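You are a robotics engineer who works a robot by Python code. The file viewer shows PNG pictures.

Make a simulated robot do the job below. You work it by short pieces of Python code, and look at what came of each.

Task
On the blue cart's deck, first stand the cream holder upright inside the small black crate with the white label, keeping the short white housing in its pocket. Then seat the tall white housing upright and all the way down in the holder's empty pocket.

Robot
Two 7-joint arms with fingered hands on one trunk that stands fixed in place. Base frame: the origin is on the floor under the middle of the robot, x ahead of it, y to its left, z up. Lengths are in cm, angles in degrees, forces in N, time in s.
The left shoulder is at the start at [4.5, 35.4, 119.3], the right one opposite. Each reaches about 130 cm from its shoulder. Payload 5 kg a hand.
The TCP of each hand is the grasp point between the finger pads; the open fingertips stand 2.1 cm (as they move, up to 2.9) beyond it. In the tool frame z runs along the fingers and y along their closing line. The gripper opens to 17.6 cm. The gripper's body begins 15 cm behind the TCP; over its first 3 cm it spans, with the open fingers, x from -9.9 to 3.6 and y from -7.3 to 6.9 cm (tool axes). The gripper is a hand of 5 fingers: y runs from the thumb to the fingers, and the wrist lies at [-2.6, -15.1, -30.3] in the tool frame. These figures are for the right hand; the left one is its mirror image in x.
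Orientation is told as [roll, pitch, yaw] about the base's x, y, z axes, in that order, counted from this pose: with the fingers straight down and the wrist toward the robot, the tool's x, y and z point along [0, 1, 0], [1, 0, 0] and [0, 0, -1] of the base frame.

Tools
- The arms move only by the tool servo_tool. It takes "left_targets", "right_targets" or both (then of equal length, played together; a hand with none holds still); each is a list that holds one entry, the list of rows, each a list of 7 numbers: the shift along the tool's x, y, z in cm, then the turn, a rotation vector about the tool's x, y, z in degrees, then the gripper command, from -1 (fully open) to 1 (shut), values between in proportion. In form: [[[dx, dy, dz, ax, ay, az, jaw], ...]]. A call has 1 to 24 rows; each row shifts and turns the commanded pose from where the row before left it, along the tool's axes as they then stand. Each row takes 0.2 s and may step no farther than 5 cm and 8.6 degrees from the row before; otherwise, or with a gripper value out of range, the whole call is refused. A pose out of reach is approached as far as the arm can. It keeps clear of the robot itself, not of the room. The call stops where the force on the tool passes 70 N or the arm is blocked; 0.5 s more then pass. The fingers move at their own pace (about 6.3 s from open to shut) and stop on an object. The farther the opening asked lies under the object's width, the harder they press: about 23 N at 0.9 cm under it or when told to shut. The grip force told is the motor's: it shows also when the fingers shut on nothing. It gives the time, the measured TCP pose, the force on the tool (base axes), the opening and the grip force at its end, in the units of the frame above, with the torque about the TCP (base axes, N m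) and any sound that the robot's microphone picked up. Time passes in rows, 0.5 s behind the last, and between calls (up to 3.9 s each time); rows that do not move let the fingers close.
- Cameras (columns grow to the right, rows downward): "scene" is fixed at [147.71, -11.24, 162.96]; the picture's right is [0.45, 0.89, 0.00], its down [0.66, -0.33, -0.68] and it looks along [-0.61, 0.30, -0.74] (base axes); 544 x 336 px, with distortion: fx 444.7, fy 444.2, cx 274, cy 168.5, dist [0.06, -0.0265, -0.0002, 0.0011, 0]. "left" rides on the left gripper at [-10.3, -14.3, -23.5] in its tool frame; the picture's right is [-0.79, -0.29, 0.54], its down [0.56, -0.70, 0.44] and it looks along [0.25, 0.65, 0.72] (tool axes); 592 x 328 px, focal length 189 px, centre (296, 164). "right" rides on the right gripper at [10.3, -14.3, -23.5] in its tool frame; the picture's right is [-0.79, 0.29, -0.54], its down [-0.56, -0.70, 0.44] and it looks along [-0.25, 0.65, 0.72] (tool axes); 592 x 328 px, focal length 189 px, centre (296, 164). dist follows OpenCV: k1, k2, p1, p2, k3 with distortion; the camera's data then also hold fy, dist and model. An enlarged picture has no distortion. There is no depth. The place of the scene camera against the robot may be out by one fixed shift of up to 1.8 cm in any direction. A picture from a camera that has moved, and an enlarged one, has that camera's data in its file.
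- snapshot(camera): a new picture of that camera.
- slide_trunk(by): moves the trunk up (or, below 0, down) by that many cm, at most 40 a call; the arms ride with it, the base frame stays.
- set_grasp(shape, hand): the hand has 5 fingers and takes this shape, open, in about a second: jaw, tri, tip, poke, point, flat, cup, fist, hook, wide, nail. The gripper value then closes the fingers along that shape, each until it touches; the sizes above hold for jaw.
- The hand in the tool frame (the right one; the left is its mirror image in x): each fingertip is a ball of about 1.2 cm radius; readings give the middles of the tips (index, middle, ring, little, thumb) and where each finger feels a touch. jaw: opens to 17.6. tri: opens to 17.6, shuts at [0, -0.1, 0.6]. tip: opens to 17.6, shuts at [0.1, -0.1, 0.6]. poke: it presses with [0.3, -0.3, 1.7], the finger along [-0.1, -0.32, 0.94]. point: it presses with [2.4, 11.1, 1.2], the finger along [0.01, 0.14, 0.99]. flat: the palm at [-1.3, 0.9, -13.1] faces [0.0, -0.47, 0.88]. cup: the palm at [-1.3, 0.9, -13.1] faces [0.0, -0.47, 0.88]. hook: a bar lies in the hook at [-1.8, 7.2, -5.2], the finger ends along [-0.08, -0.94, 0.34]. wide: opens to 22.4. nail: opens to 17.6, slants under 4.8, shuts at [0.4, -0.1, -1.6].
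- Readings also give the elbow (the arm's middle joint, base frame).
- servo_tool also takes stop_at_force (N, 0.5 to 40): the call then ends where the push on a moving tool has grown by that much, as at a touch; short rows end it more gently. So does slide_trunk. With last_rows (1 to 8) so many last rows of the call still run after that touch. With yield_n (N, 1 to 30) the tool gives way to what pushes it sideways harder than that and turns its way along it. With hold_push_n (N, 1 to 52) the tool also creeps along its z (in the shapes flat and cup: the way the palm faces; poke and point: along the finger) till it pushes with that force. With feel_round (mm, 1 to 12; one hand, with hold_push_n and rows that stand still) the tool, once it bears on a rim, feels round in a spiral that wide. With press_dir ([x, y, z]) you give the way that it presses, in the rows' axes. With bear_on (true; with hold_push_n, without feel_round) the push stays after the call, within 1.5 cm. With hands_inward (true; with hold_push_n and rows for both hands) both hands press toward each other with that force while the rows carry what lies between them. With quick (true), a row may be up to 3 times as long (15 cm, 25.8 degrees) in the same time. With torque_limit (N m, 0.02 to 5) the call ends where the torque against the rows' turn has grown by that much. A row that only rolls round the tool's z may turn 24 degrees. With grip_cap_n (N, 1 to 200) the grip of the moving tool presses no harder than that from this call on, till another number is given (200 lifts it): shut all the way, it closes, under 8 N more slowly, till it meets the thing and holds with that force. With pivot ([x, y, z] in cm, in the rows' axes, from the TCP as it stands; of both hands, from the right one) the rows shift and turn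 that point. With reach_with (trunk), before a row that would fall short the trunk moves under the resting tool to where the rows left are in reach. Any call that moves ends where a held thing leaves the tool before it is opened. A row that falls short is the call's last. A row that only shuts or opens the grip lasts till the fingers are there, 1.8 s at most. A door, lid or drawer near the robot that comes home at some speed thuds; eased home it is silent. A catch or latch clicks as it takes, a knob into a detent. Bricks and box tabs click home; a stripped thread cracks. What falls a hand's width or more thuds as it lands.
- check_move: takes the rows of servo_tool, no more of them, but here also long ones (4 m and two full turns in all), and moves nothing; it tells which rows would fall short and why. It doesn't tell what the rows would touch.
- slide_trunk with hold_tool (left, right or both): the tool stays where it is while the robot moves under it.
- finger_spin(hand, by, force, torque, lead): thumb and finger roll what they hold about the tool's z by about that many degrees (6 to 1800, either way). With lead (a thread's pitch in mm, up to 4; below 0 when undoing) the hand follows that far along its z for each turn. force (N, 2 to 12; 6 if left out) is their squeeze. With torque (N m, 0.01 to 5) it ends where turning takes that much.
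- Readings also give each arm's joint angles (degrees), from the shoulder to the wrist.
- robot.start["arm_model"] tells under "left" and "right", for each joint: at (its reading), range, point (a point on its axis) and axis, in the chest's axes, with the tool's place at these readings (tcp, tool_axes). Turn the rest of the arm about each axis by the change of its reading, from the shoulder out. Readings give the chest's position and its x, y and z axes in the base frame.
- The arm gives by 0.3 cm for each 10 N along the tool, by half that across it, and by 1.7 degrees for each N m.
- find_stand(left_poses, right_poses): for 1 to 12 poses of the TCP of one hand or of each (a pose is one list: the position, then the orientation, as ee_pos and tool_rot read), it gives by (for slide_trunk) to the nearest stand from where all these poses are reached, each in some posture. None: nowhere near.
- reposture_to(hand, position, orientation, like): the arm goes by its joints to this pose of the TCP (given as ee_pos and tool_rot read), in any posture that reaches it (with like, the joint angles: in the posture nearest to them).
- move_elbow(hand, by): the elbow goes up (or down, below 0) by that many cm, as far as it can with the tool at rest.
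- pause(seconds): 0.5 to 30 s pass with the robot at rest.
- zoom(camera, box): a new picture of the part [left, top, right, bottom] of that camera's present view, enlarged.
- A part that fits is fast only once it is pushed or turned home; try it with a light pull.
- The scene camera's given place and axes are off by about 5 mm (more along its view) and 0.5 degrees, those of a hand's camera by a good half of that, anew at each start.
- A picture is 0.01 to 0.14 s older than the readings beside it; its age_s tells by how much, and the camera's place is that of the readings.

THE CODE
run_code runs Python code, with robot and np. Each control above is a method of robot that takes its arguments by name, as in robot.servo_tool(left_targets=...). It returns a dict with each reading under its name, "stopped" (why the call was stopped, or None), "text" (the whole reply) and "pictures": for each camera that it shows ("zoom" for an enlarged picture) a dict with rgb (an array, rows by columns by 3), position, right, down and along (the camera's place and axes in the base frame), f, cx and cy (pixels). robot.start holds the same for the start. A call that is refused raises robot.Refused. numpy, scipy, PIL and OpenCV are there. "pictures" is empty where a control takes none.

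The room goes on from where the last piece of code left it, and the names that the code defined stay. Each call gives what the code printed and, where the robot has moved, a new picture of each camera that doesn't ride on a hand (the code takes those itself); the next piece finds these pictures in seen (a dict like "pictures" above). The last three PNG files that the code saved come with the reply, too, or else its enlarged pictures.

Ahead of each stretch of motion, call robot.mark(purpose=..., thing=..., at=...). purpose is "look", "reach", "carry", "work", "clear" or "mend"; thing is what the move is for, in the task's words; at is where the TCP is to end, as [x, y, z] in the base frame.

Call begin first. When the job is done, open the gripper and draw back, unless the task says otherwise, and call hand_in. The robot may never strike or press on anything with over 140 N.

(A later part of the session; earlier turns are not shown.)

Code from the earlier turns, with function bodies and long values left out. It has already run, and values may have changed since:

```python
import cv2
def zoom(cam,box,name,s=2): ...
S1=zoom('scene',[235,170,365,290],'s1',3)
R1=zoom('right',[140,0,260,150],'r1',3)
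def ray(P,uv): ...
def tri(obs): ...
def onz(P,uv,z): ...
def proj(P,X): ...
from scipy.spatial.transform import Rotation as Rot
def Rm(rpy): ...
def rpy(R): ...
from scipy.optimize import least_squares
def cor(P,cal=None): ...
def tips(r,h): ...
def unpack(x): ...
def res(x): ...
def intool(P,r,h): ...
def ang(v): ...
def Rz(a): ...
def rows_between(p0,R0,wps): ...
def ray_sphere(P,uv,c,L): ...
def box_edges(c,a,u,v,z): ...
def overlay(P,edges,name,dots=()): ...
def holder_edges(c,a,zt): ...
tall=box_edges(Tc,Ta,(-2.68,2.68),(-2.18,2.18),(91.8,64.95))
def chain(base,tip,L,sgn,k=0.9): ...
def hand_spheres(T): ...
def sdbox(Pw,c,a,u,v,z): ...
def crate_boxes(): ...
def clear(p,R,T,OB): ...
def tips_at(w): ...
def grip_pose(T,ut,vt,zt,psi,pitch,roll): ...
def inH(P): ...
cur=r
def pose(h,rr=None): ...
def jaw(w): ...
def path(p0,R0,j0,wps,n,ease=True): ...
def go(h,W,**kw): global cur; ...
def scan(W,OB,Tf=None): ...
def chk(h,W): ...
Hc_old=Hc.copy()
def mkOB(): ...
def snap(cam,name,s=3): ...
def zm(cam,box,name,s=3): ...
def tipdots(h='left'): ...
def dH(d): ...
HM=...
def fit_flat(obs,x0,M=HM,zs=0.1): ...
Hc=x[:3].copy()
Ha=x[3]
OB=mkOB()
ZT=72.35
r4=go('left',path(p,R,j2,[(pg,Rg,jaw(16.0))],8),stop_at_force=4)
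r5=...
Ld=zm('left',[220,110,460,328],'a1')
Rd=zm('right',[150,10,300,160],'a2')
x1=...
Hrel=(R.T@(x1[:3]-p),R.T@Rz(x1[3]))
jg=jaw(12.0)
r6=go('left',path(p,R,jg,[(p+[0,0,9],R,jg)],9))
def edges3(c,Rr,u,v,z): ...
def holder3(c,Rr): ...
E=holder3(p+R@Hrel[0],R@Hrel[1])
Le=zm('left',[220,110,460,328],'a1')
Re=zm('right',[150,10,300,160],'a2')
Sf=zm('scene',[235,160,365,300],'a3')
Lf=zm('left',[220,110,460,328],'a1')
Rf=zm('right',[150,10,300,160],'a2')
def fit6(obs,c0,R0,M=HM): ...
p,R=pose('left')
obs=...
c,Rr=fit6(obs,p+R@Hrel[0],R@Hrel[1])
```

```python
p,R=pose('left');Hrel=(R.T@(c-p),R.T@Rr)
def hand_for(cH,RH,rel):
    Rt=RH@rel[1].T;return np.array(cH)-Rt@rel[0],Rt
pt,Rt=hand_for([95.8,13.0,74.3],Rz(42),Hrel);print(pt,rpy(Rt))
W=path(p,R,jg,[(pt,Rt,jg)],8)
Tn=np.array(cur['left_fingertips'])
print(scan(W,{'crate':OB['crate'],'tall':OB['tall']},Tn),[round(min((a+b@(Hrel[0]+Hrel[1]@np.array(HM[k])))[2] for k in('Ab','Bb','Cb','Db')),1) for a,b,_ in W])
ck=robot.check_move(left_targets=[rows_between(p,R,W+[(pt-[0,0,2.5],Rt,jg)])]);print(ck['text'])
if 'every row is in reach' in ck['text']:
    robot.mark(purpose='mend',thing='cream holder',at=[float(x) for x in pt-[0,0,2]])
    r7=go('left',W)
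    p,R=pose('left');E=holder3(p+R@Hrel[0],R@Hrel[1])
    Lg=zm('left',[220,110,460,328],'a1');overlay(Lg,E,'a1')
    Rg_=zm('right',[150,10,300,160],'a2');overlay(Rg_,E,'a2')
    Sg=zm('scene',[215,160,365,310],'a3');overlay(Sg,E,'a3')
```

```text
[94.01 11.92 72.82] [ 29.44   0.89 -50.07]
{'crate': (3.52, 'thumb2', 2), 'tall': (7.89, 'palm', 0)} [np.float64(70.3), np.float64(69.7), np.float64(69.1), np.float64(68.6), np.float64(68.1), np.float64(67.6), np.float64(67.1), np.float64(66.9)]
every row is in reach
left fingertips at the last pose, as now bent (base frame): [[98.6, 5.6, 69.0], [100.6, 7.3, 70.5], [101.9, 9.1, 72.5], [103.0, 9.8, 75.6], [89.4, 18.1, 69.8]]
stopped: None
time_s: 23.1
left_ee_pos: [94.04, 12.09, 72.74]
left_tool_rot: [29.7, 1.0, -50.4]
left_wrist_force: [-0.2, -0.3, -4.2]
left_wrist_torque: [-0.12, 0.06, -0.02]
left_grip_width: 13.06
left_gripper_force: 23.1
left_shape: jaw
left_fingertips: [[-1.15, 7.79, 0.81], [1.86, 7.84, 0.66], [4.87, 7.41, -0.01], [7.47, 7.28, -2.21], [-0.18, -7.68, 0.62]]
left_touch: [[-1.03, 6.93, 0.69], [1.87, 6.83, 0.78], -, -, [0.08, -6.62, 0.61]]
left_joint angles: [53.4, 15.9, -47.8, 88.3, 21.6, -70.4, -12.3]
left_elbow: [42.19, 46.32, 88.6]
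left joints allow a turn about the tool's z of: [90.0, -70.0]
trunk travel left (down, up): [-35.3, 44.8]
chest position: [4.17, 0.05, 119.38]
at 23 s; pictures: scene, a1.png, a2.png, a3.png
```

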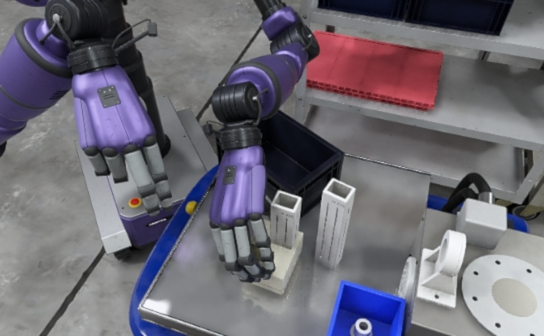

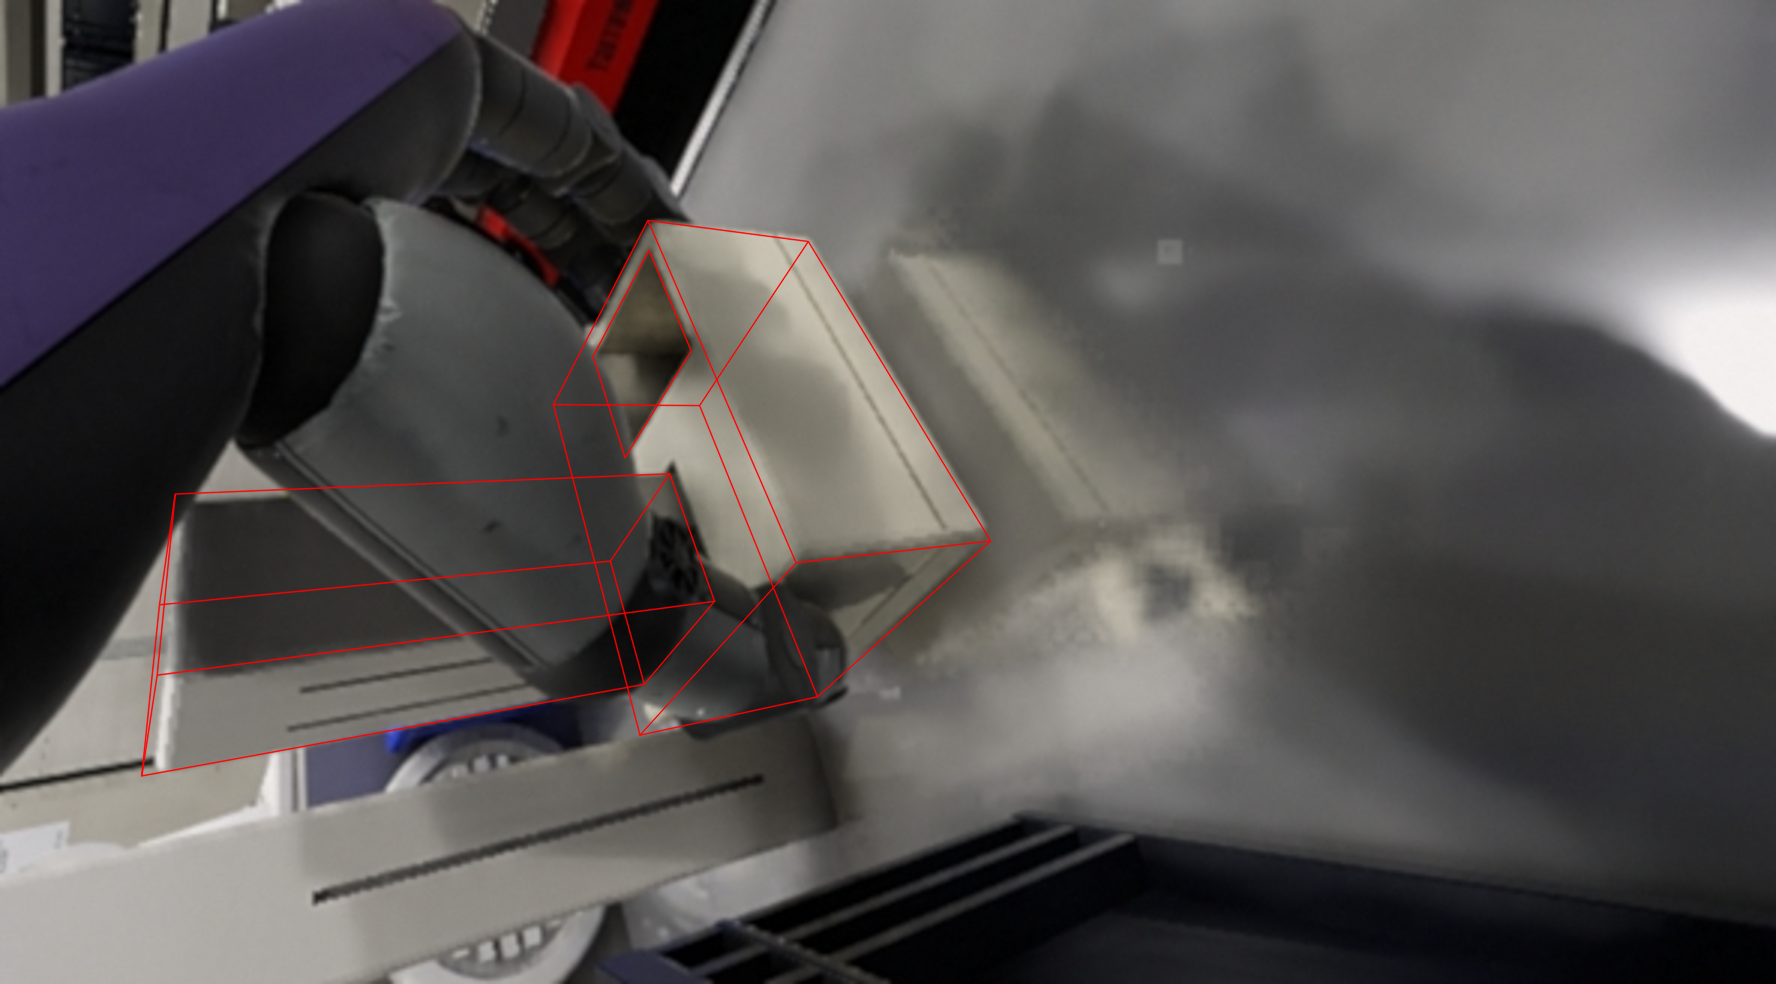

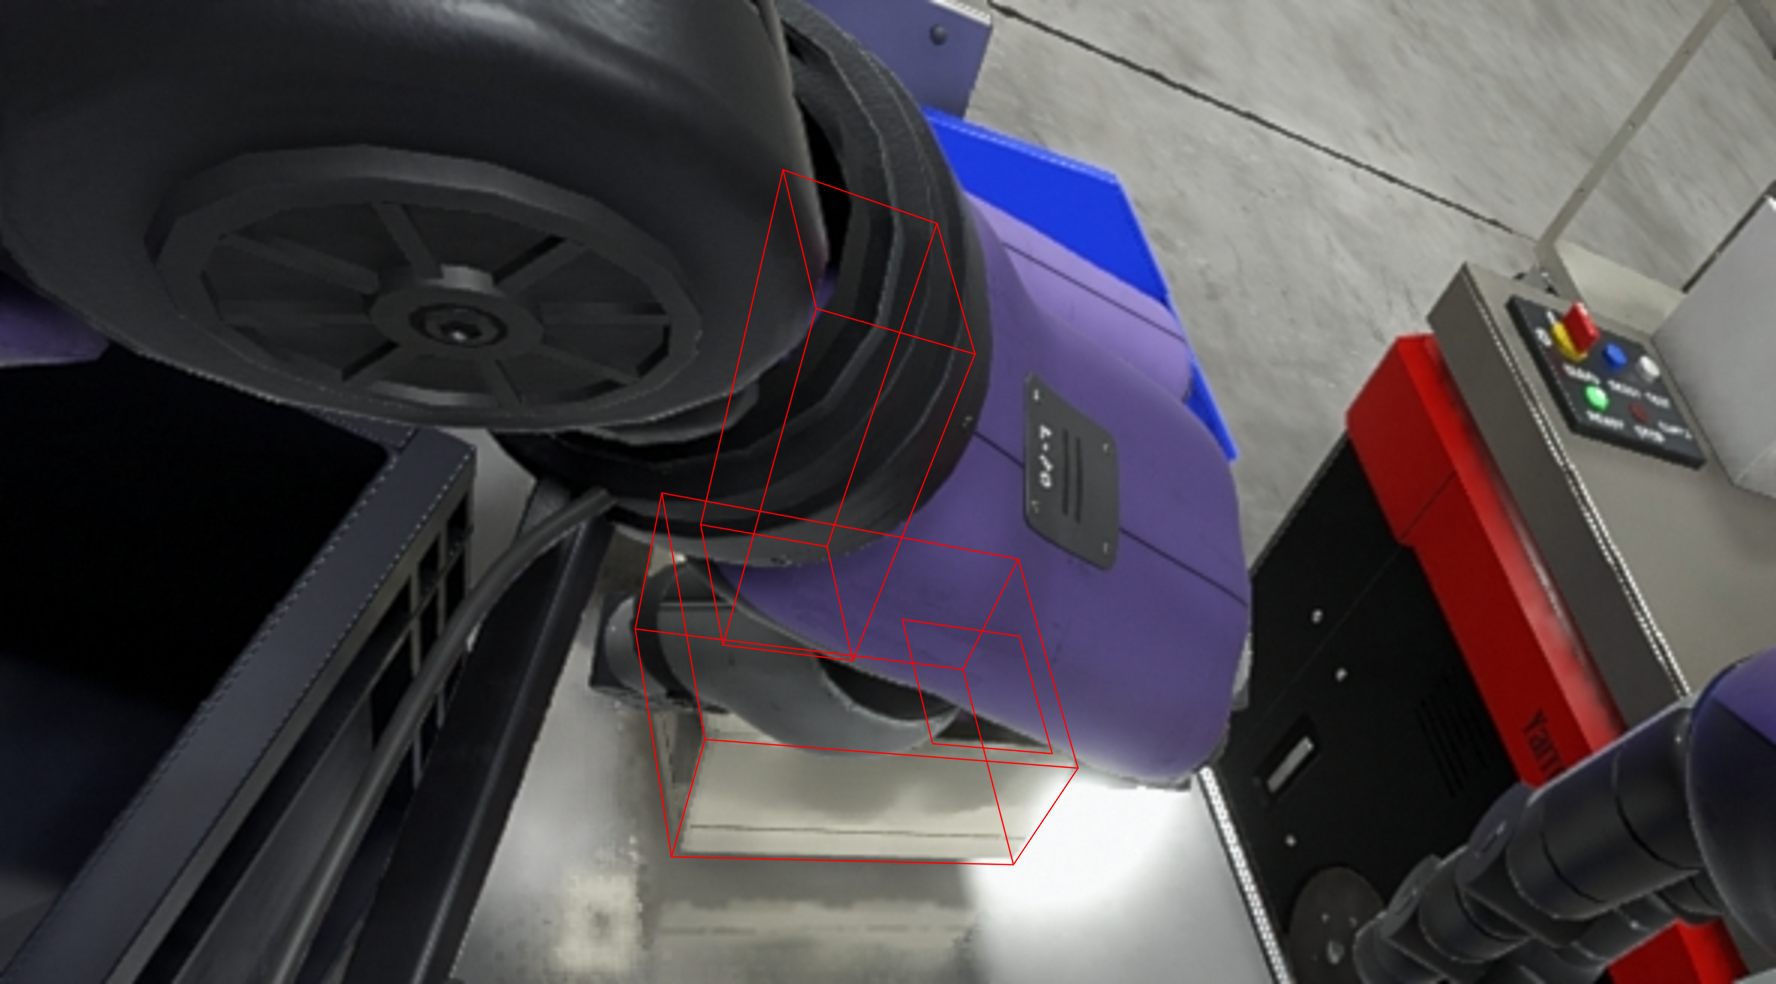

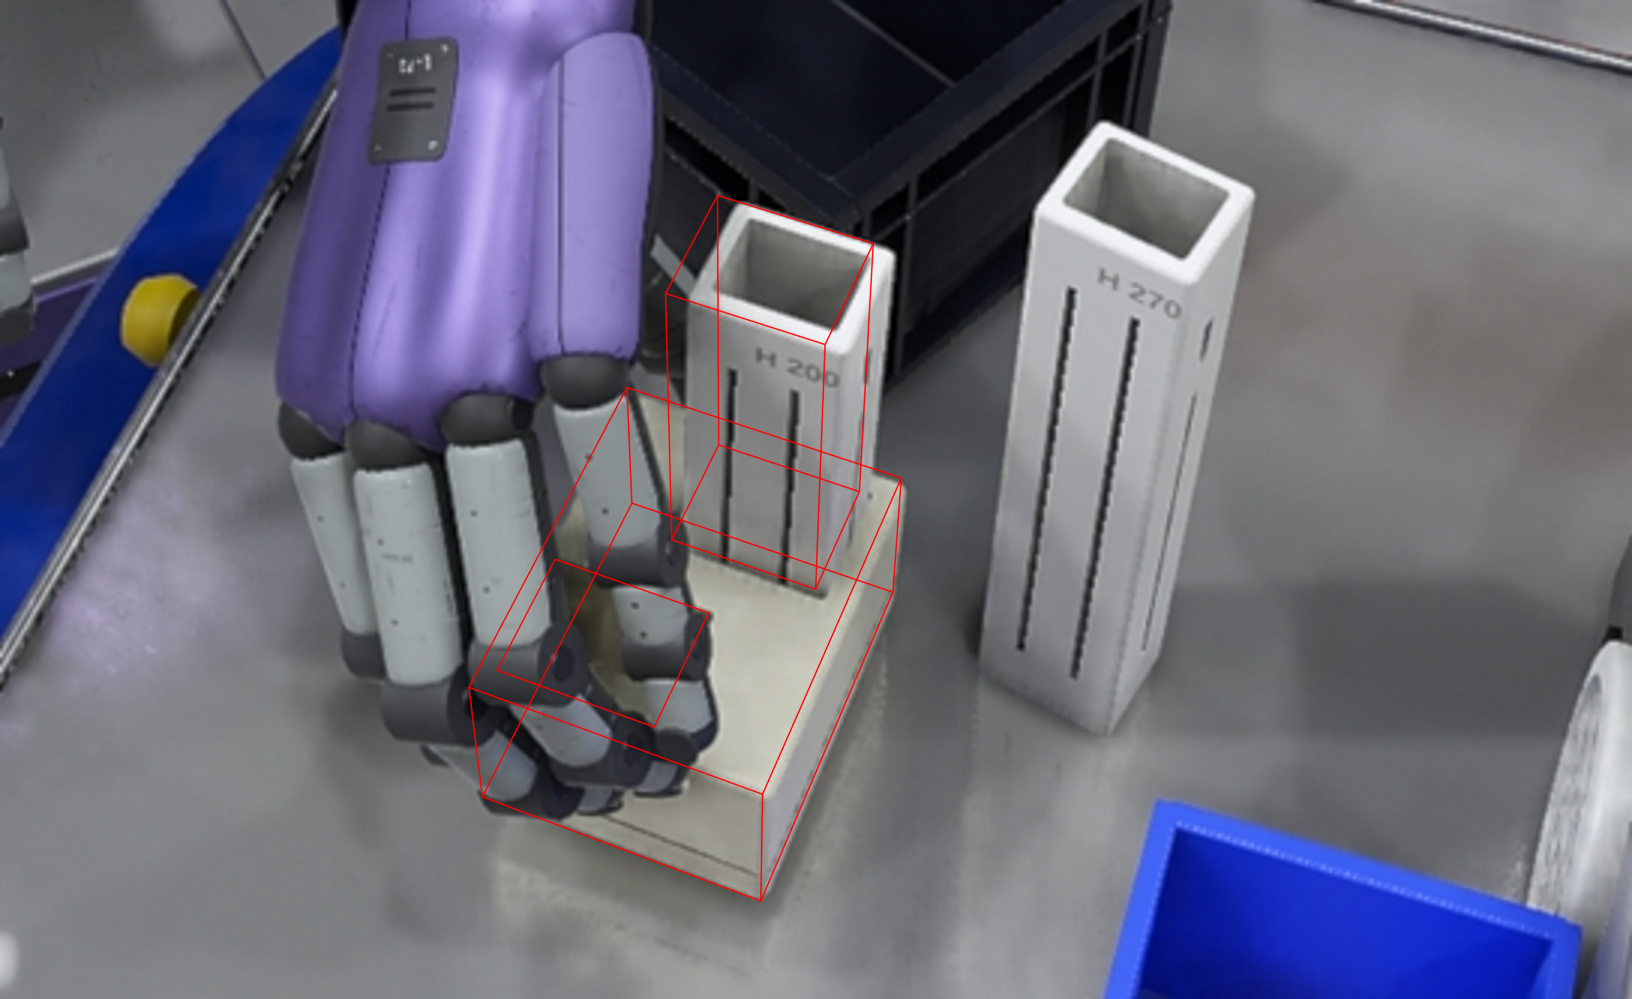

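```python
p,R=pose('left')
r8=go('left',[(p-[0,0,d],R,jg) for d in(0.4,0.9,1.3,1.55,1.75,1.9,2.05,2.2,2.35)],stop_at_force=4.5)
p,R=pose('left');print('holder centre',p+R@Hrel[0])
E=holder3(p+R@Hrel[0],R@Hrel[1])
Lh=zm('left',[220,110,460,328],'a1');overlay(Lh,E,'a1')
Sh=zm('scene',[235,190,335,300],'a3');overlay(Sh,E,'a3')
p6,R6=pose('left',r6)
print('thumb MCP side disc',R6.T@(tri([(cor(Lf),(672,557)),(cor(Rf),(765,345))])[0]-p6),'IP side',R6.T@(tri([(cor(Lf),(793,645)),(cor(Rf),(680,480))])[0]-p6))
```

```text
stopped: stopped in row 9 (left hand): the force on the tool changed by as much as was asked; the commanded pose now lies on the row's line, as far along as the tool got
time_s: 25.4
left_ee_pos: [94.09, 11.9, 70.86]
left_tool_rot: [29.7, 1.1, -50.3]
left_wrist_force: [-0.9, 0.3, -2.5]
left_wrist_torque: [-0.04, 0.08, 0.06]
left_grip_width: 13.06
left_gripper_force: 22.9
left_shape: jaw
left_fingertips: [[-0.96, 7.75, 0.71], [1.86, 7.84, 0.66], [4.87, 7.3, -0.06], [7.37, 7.39, -2.06], [0.05, -7.67, 0.59]]
left_touch: [[-1.1, 6.91, 0.68], [1.93, 6.82, 0.62], -, -, [-0.01, -6.73, 0.59]]
left_joint angles: [52.5, 15.7, -48.2, 87.3, 20.8, -68.9, -12.3]
left_elbow: [41.84, 46.07, 87.68]
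left joints allow a turn about the tool's z of: [90.0, -80.0]
trunk travel left (down, up): [-35.3, 44.8]
chest position: [4.18, 0.05, 119.37]
stopped in row 9 (left hand): the force on the tool changed by as much as was asked; the commanded pose now lies on the row's line, as far along as the tool got
holder centre [95.88 12.97 72.35]
thumb MCP side disc [ -3.33  -8.13 -10.79] IP side [-2.12 -8.34 -4.22]
at 25 s; pictures: scene, a1.png, a3.png
```

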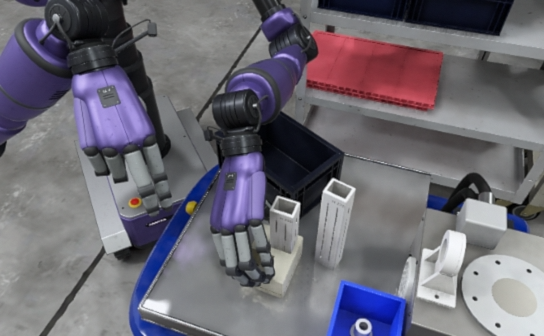

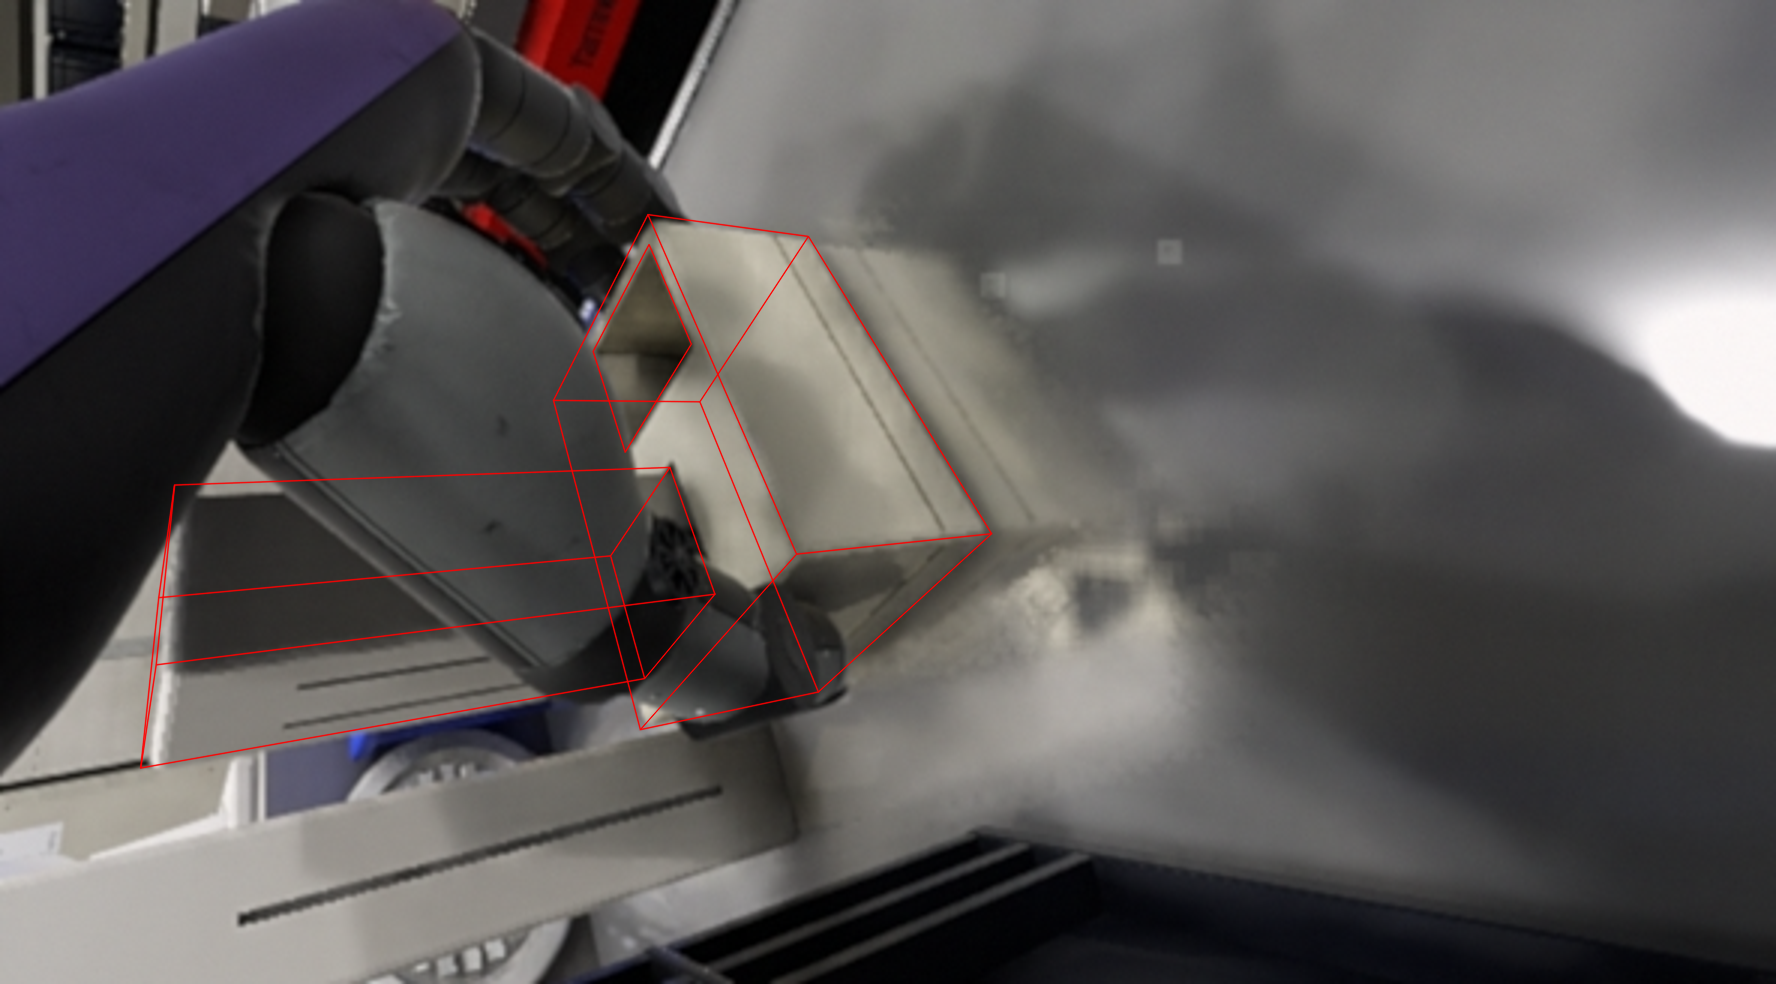

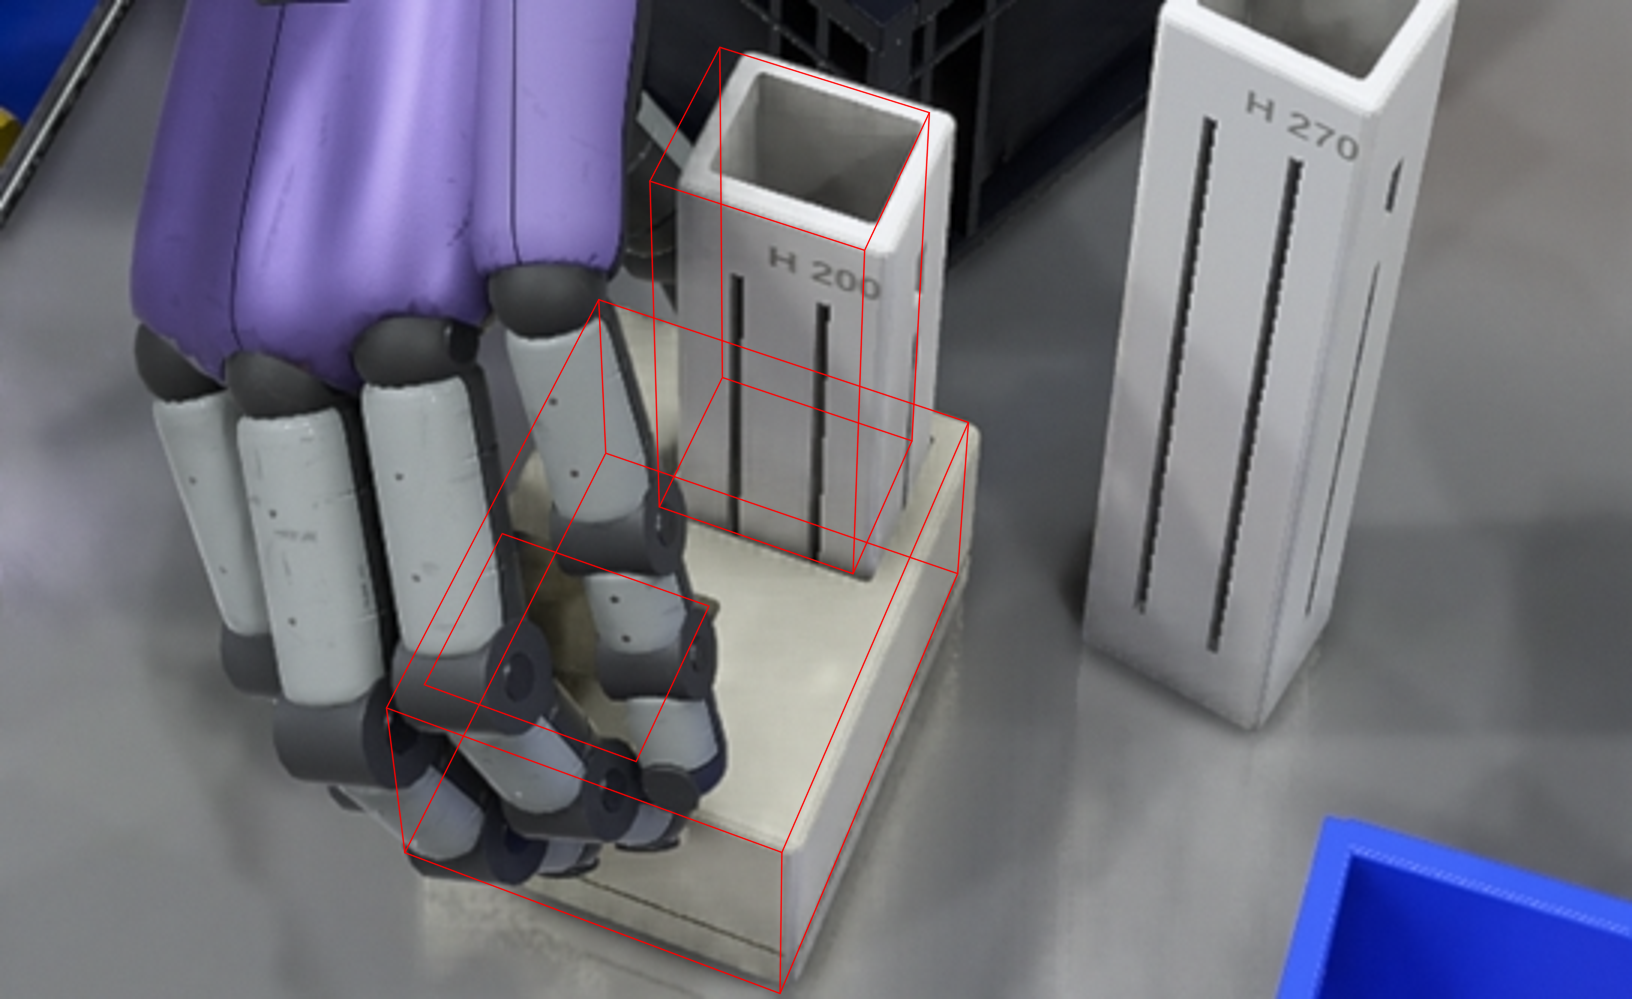

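```python
x2=fit_flat([(Lh,'D',(652,221)),(Lh,'A',(797,556)),(Lh,'Ab',(987,532)),(Lh,'pA',(692,346)),(Lh,'qd',(673,461)),(Sh,'C',(792,856)),(Sh,'B',(981,428)),(Sh,'Cb',(789,987)),(Sh,'pB',(720,607)),(Sh,'qc',(870,582))],np.r_[95.9,13,72.35,42],zs=0.03);print(x2)
Hc=x2[:3].copy();Ha=x2[3];OB=mkOB()
print('now',inH(tips(cur,'left')))
Tcl=np.array(r5['left_fingertips']);Top=np.array(r4['left_fingertips'])
for ut,zt,psi,pitch,roll in((-1.44,-2.16,-2,5.1,6.4),(0.9,-3.2,-2,0,18),(0.9,-3.2,-2,0,20),(0.9,-3.3,-2,0,22),(0.9,-3.5,-2,0,25)):
    a,b=grip_pose(Tcl,ut,7.9,ZT+zt,psi,pitch,roll)
    print(ut,zt,psi,pitch,roll,a,inH(Tcl@b.T+a).round(1).tolist())
    for T_ in(Tcl,Top):
        cl=clear(a,b,T_,OB);print('     short',cl['short'][:3],'crate',cl['crate'][0],'ledge',cl['ledge'][0],'holder',cl['holder'][0])
```

```text
res px [-7.  1. -4.  2. -1.  4. -3.  4. -4.  2.  0. -5. -7. -4. -1.  5. -1.  0. -5.  2.]
[96.01 13.18 72.3  42.11]
now [[-3.09 -7.36 -2.73]
 [-0.67 -7.58 -1.29]
 [ 1.61 -7.17  0.83]
 [ 2.78 -7.37  3.81]
 [-1.62  8.   -1.83]]
-1.44 -2.16 -2 5.1 6.4 [94.75 12.09 70.09] [[-2.9, -7.6, -3.8], [-0.0, -7.8, -3.4], [2.8, -7.8, -2.4], [5.2, -7.7, 0.1], [-1.4, 7.9, -2.2]]
     short [(0.3, 'palm'), (0.52, 'thumb0'), (0.6, 'thumb1')] crate (3.58, 'thumb1') ledge (0.1, 'ring2') holder (-0.27, 'index2')
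     short [(0.3, 'palm'), (0.34, 'thumb0'), (0.34, 'thumb1')] crate (2.31, 'thumb2') ledge (0.95, 'index1') holder (0.75, 'thumb2')
0.9 -3.2 -2 0 18 [96.37 13.6  69.75] [[-0.5, -7.7, -3.6], [2.2, -7.8, -2.7], [4.8, -7.7, -1.1], [6.7, -7.4, 1.8], [0.9, 7.9, -3.2]]
     short [(-0.73, 'palm'), (0.83, 'thumb1'), (0.85, 'thumb0')] crate (2.72, 'thumb1') ledge (-0.2, 'index2') holder (-0.2, 'ring2')
     short [(-0.73, 'palm'), (0.56, 'thumb0'), (0.56, 'thumb1')] crate (2.04, 'thumb2') ledge (0.34, 'index1') holder (0.65, 'thumb1')
0.9 -3.2 -2 0 20 [96.36 13.58 69.74] [[-0.5, -7.7, -3.6], [2.2, -7.8, -2.6], [4.8, -7.7, -0.9], [6.5, -7.4, 2.0], [0.9, 7.9, -3.2]]
     short [(-0.57, 'palm'), (0.93, 'thumb1'), (1.08, 'thumb0')] crate (2.73, 'thumb1') ledge (-0.21, 'index1') holder (-0.21, 'ring2')
     short [(-0.57, 'palm'), (0.75, 'thumb1'), (0.76, 'thumb0')] crate (2.03, 'thumb2') ledge (0.33, 'index1') holder (0.63, 'thumb1')
0.9 -3.3 -2 0 22 [96.34 13.57 69.64] [[-0.5, -7.7, -3.8], [2.2, -7.8, -2.6], [4.7, -7.7, -0.9], [6.3, -7.4, 2.1], [0.9, 7.9, -3.3]]
     short [(-0.55, 'palm'), (1.0, 'thumb1'), (1.28, 'thumb0')] crate (2.75, 'thumb1') ledge (-0.23, 'index1') holder (-0.21, 'ring2')
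     short [(-0.55, 'palm'), (0.91, 'thumb1'), (0.96, 'thumb0')] crate (2.03, 'thumb2') ledge (0.26, 'index1') holder (0.56, 'index1')
0.9 -3.5 -2 0 25 [96.32 13.55 69.43] [[-0.4, -7.7, -4.0], [2.2, -7.8, -2.7], [4.5, -7.7, -0.8], [6.1, -7.4, 2.2], [0.9, 7.9, -3.5]]
     short [(-0.5, 'palm'), (1.09, 'thumb1'), (1.31, 'thumb2')] crate (2.79, 'thumb1') ledge (-0.28, 'index1') holder (-0.21, 'ring2')
     short [(-0.5, 'palm'), (1.11, 'thumb1'), (1.29, 'thumb0')] crate (2.02, 'thumb2') ledge (0.17, 'index1') holder (0.47, 'index1')
at 25 s; pictures: none, as the robot has not moved
```

```python
for ut,zt,psi,pitch,roll in((0.8,-2.0,-2,3.5,17),(0.8,-2.0,-2,3.5,19),(0.8,-2.0,-2,4,21),(0.8,-1.9,-3,4,19),(1.1,-2.0,-3,4,20)):
    a,b=grip_pose(Tcl,ut,7.9,ZT+zt,psi,pitch,roll)
    print(ut,zt,psi,pitch,roll,a,inH(Tcl@b.T+a).round(1).tolist())
    for T_ in(Tcl,Top):
        cl=clear(a,b,T_,OB);print('     short',cl['short'][:3],'crate',cl['crate'][0],'ledge',cl['ledge'][:3],'holder',cl['holder'][0])
print('ledge ends',(tri([(cor(S1),(463,745)),(cor(R1),(1114,800))])[0]-np.r_[Hc_old[:2],72.35])@Rz(36.6),(tri([(cor(S1),(622,818)),(cor(R1),(1100,706))])[0]-np.r_[Hc_old[:2],72.35])@Rz(36.6))
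Sl=zm('scene',[245,255,300,295],'a3')
```

```text
0.8 -2.0 -2 3.5 17 [96.32 13.52 70.47] [[-0.6, -7.7, -3.3], [2.2, -7.8, -2.4], [4.8, -7.8, -0.9], [6.7, -7.7, 2.0], [0.8, 7.9, -2.0]]
     short [(0.34, 'palm'), (0.4, 'thumb1'), (0.41, 'thumb0')] crate (2.93, 'thumb1') ledge [(-0.17, 'index2'), (-0.04, 'index1'), (0.23, 'middle2')] holder (-0.24, 'index2')
     short [(0.12, 'thumb0'), (0.12, 'thumb1'), (0.34, 'palm')] crate (2.05, 'thumb2') ledge [(0.54, 'index1'), (0.59, 'index2'), (1.42, 'middle2')] holder (0.85, 'thumb2')
0.8 -2.0 -2 3.5 19 [96.31 13.5  70.46] [[-0.6, -7.7, -3.4], [2.1, -7.8, -2.4], [4.7, -7.8, -0.7], [6.5, -7.7, 2.2], [0.8, 7.9, -2.0]]
     short [(0.42, 'palm'), (0.54, 'thumb1'), (0.65, 'thumb0')] crate (2.94, 'thumb1') ledge [(-0.15, 'index2'), (-0.05, 'index1'), (0.18, 'middle2')] holder (-0.24, 'index2')
     short [(0.34, 'thumb1'), (0.35, 'thumb0'), (0.42, 'palm')] crate (2.05, 'thumb2') ledge [(0.51, 'index1'), (0.58, 'index2'), (1.38, 'middle2')] holder (0.85, 'thumb2')
0.8 -2.0 -2 4 21 [96.29 13.49 70.39] [[-0.6, -7.7, -3.5], [2.1, -7.8, -2.5], [4.6, -7.8, -0.7], [6.3, -7.8, 2.3], [0.8, 7.9, -2.0]]
     short [(0.59, 'palm'), (0.6, 'thumb1'), (0.83, 'thumb0')] crate (2.99, 'thumb1') ledge [(-0.12, 'index2'), (-0.06, 'index1'), (0.24, 'middle2')] holder (-0.26, 'index2')
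     short [(0.48, 'thumb1'), (0.54, 'thumb0'), (0.59, 'palm')] crate (2.05, 'thumb2') ledge [(0.48, 'index1'), (0.58, 'index2'), (1.43, 'middle2')] holder (0.81, 'thumb2')
0.8 -1.9 -3 4 19 [96.2  13.42 70.5 ] [[-0.9, -7.6, -3.4], [1.9, -7.9, -2.4], [4.4, -7.9, -0.8], [6.2, -7.8, 2.1], [0.8, 7.9, -1.9]]
     short [(0.53, 'thumb1'), (0.55, 'palm'), (0.65, 'thumb0')] crate (2.94, 'thumb1') ledge [(-0.18, 'index2'), (-0.08, 'index1'), (0.22, 'middle2')] holder (-0.28, 'index2')
     short [(0.34, 'thumb1'), (0.35, 'thumb0'), (0.55, 'palm')] crate (2.06, 'thumb2') ledge [(0.46, 'index1'), (0.54, 'index2'), (1.42, 'middle2')] holder (0.82, 'index1')
1.1 -2.0 -3 4 20 [96.41 13.61 70.39] [[-0.6, -7.6, -3.5], [2.2, -7.9, -2.5], [4.7, -7.9, -0.8], [6.4, -7.8, 2.2], [1.1, 7.9, -2.0]]
     short [(0.43, 'palm'), (0.46, 'thumb1'), (0.56, 'thumb0')] crate (2.89, 'thumb1') ledge [(-0.16, 'index2'), (-0.1, 'index1'), (0.28, 'middle2')] holder (-0.28, 'index2')
     short [(0.25, 'thumb0'), (0.25, 'thumb1'), (0.43, 'palm')] crate (2.13, 'thumb2') ledge [(0.43, 'index1'), (0.54, 'index2'), (1.46, 'middle2')] holder (0.79, 'index1')
ledge ends [-2.41 -7.11 -0.63] [ 2.51 -7.12 -0.73]
at 25 s; pictures: a3.png
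```

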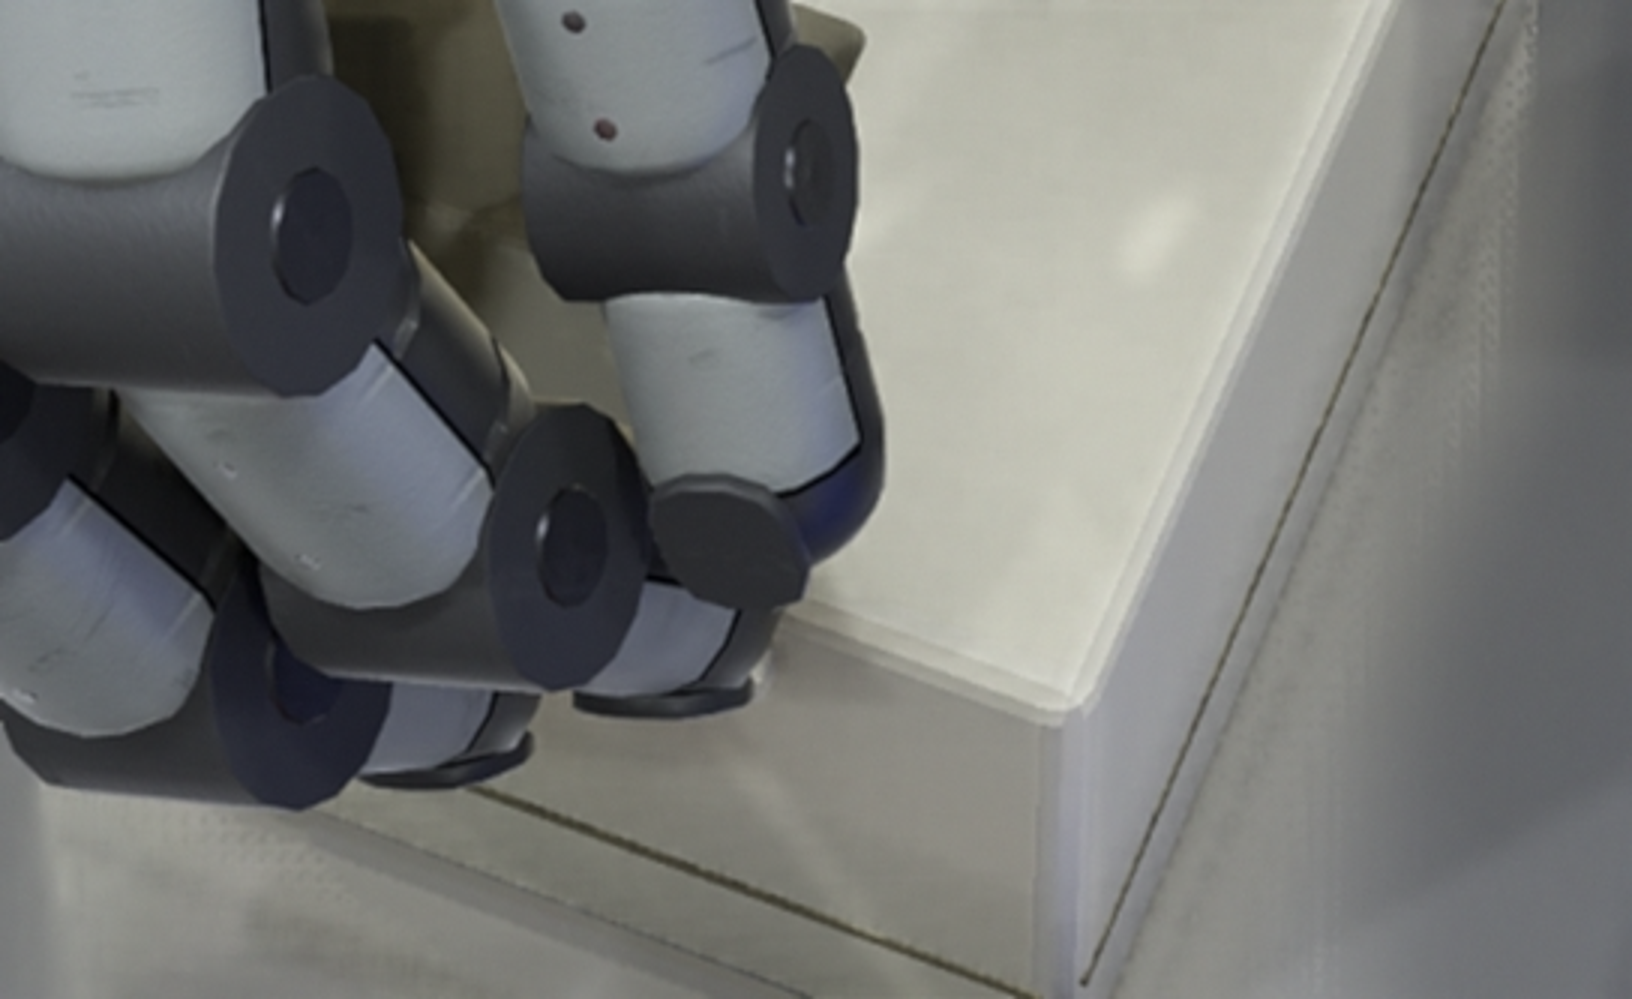

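```python
p,R=pose('left')
pg,Rg=grip_pose(Tcl,0.6,7.95,ZT-2.1,-2.5,3.5,20)
jo=jaw(15.4)
robot.mark(purpose='mend',thing='cream holder',at=[float(x) for x in pg])
r9=go('left',[(p,R,jo)])
p,R=pose('left')
r9=go('left',path(p,R,jo,[(pg,Rg,jo)],7),stop_at_force=4)
print(inH(tips(cur,'left')))
if not r9['stopped']:
    p,R=pose('left')
    r10=go('left',[(p,R,jg)]*3)
    print(inH(tips(cur,'left')))
E=holder3(np.r_[Hc[:2],72.35],Rz(Ha))
Li=zm('left',[220,110,460,328],'a1');overlay(Li,E,'a1')
Si=zm('scene',[225,180,345,310],'a3');overlay(Si,E,'a3',tipdots())
```

```text
stopped: None
time_s: 26.7
left_ee_pos: [94.15, 11.98, 70.73]
left_tool_rot: [29.6, 1.0, -49.8]
left_wrist_force: [0.4, -0.2, -1.0]
left_mean force: [-0.09, -0.08, -0.9]
left_wrist_torque: [0.08, -0.01, -0.01]
left_grip_width: 15.51
left_gripper_force: 0.0
left_shape: jaw
left_fingertips: [[-1.09, 8.81, 0.74], [1.85, 8.87, 0.67], [4.79, 8.96, 0.0], [7.43, 9.0, -2.76], [0.01, -9.12, 0.66]]
left_joint angles: [52.4, 15.6, -48.2, 87.3, 20.3, -69.0, -11.9]
left_elbow: [41.78, 45.84, 87.48]
left joints allow a turn about the tool's z of: [90.0, -80.0]
trunk travel left (down, up): [-35.3, 44.8]
chest position: [4.16, 0.04, 119.38]
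stopped: None
time_s: 28.6
left_ee_pos: [95.94, 13.31, 70.54]
left_tool_rot: [20.1, 3.3, -50.8]
left_wrist_force: [0.0, -0.9, -0.4]
left_wrist_torque: [0.02, -0.03, 0.0]
left_grip_width: 15.51
left_gripper_force: 0.1
left_shape: jaw
left_fingertips: [[-1.09, 8.81, 0.74], [1.85, 8.87, 0.67], [4.79, 8.96, 0.0], [7.43, 9.0, -2.76], [0.01, -9.12, 0.66]]
left_joint angles: [56.4, 14.5, -44.5, 78.0, 33.1, -70.0, -18.1]
left_elbow: [44.18, 45.43, 90.17]
left joints allow a turn about the tool's z of: [60.0, -90.0]
trunk travel left (down, up): [-35.3, 44.8]
chest position: [4.17, 0.03, 119.37]
[[-1.18 -8.54 -3.38]
 [ 1.55 -8.8  -2.31]
 [ 4.07 -9.11 -0.68]
 [ 5.59 -9.43  2.81]
 [ 0.73  9.26 -1.9 ]]
stopped: None
time_s: 30.2
left_ee_pos: [95.95, 13.34, 70.51]
left_tool_rot: [20.3, 3.3, -50.8]
left_wrist_force: [0.0, -0.1, -0.1]
left_mean force: [-0.23, 0.27, 0.24]
left_wrist_torque: [0.05, -0.07, -0.02]
left_grip_width: 12.96
left_gripper_force: 22.9
left_shape: jaw
left_fingertips: [[-1.14, 7.62, 0.73], [1.9, 7.47, 0.71], [4.79, 7.34, -0.05], [7.41, 7.19, -2.11], [-0.12, -8.0, 0.56]]
left_touch: [[-1.1, 6.74, 0.76], [1.92, 6.43, 0.64], [4.85, 6.32, -0.05], -, [0.0, -6.99, 0.48]]
left_joint angles: [56.3, 14.6, -44.5, 78.1, 32.9, -69.9, -18.0]
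left_elbow: [44.06, 45.07, 90.17]
left joints allow a turn about the tool's z of: [60.0, -90.0]
trunk travel left (down, up): [-35.3, 44.8]
chest position: [4.17, 0.05, 119.37]
[[-1.13 -7.33 -3.36]
 [ 1.71 -7.39 -2.28]
 [ 4.16 -7.48 -0.56]
 [ 5.89 -7.58  2.29]
 [ 0.55  8.17 -1.95]]
at 30 s; pictures: scene, a1.png, a3.png
```

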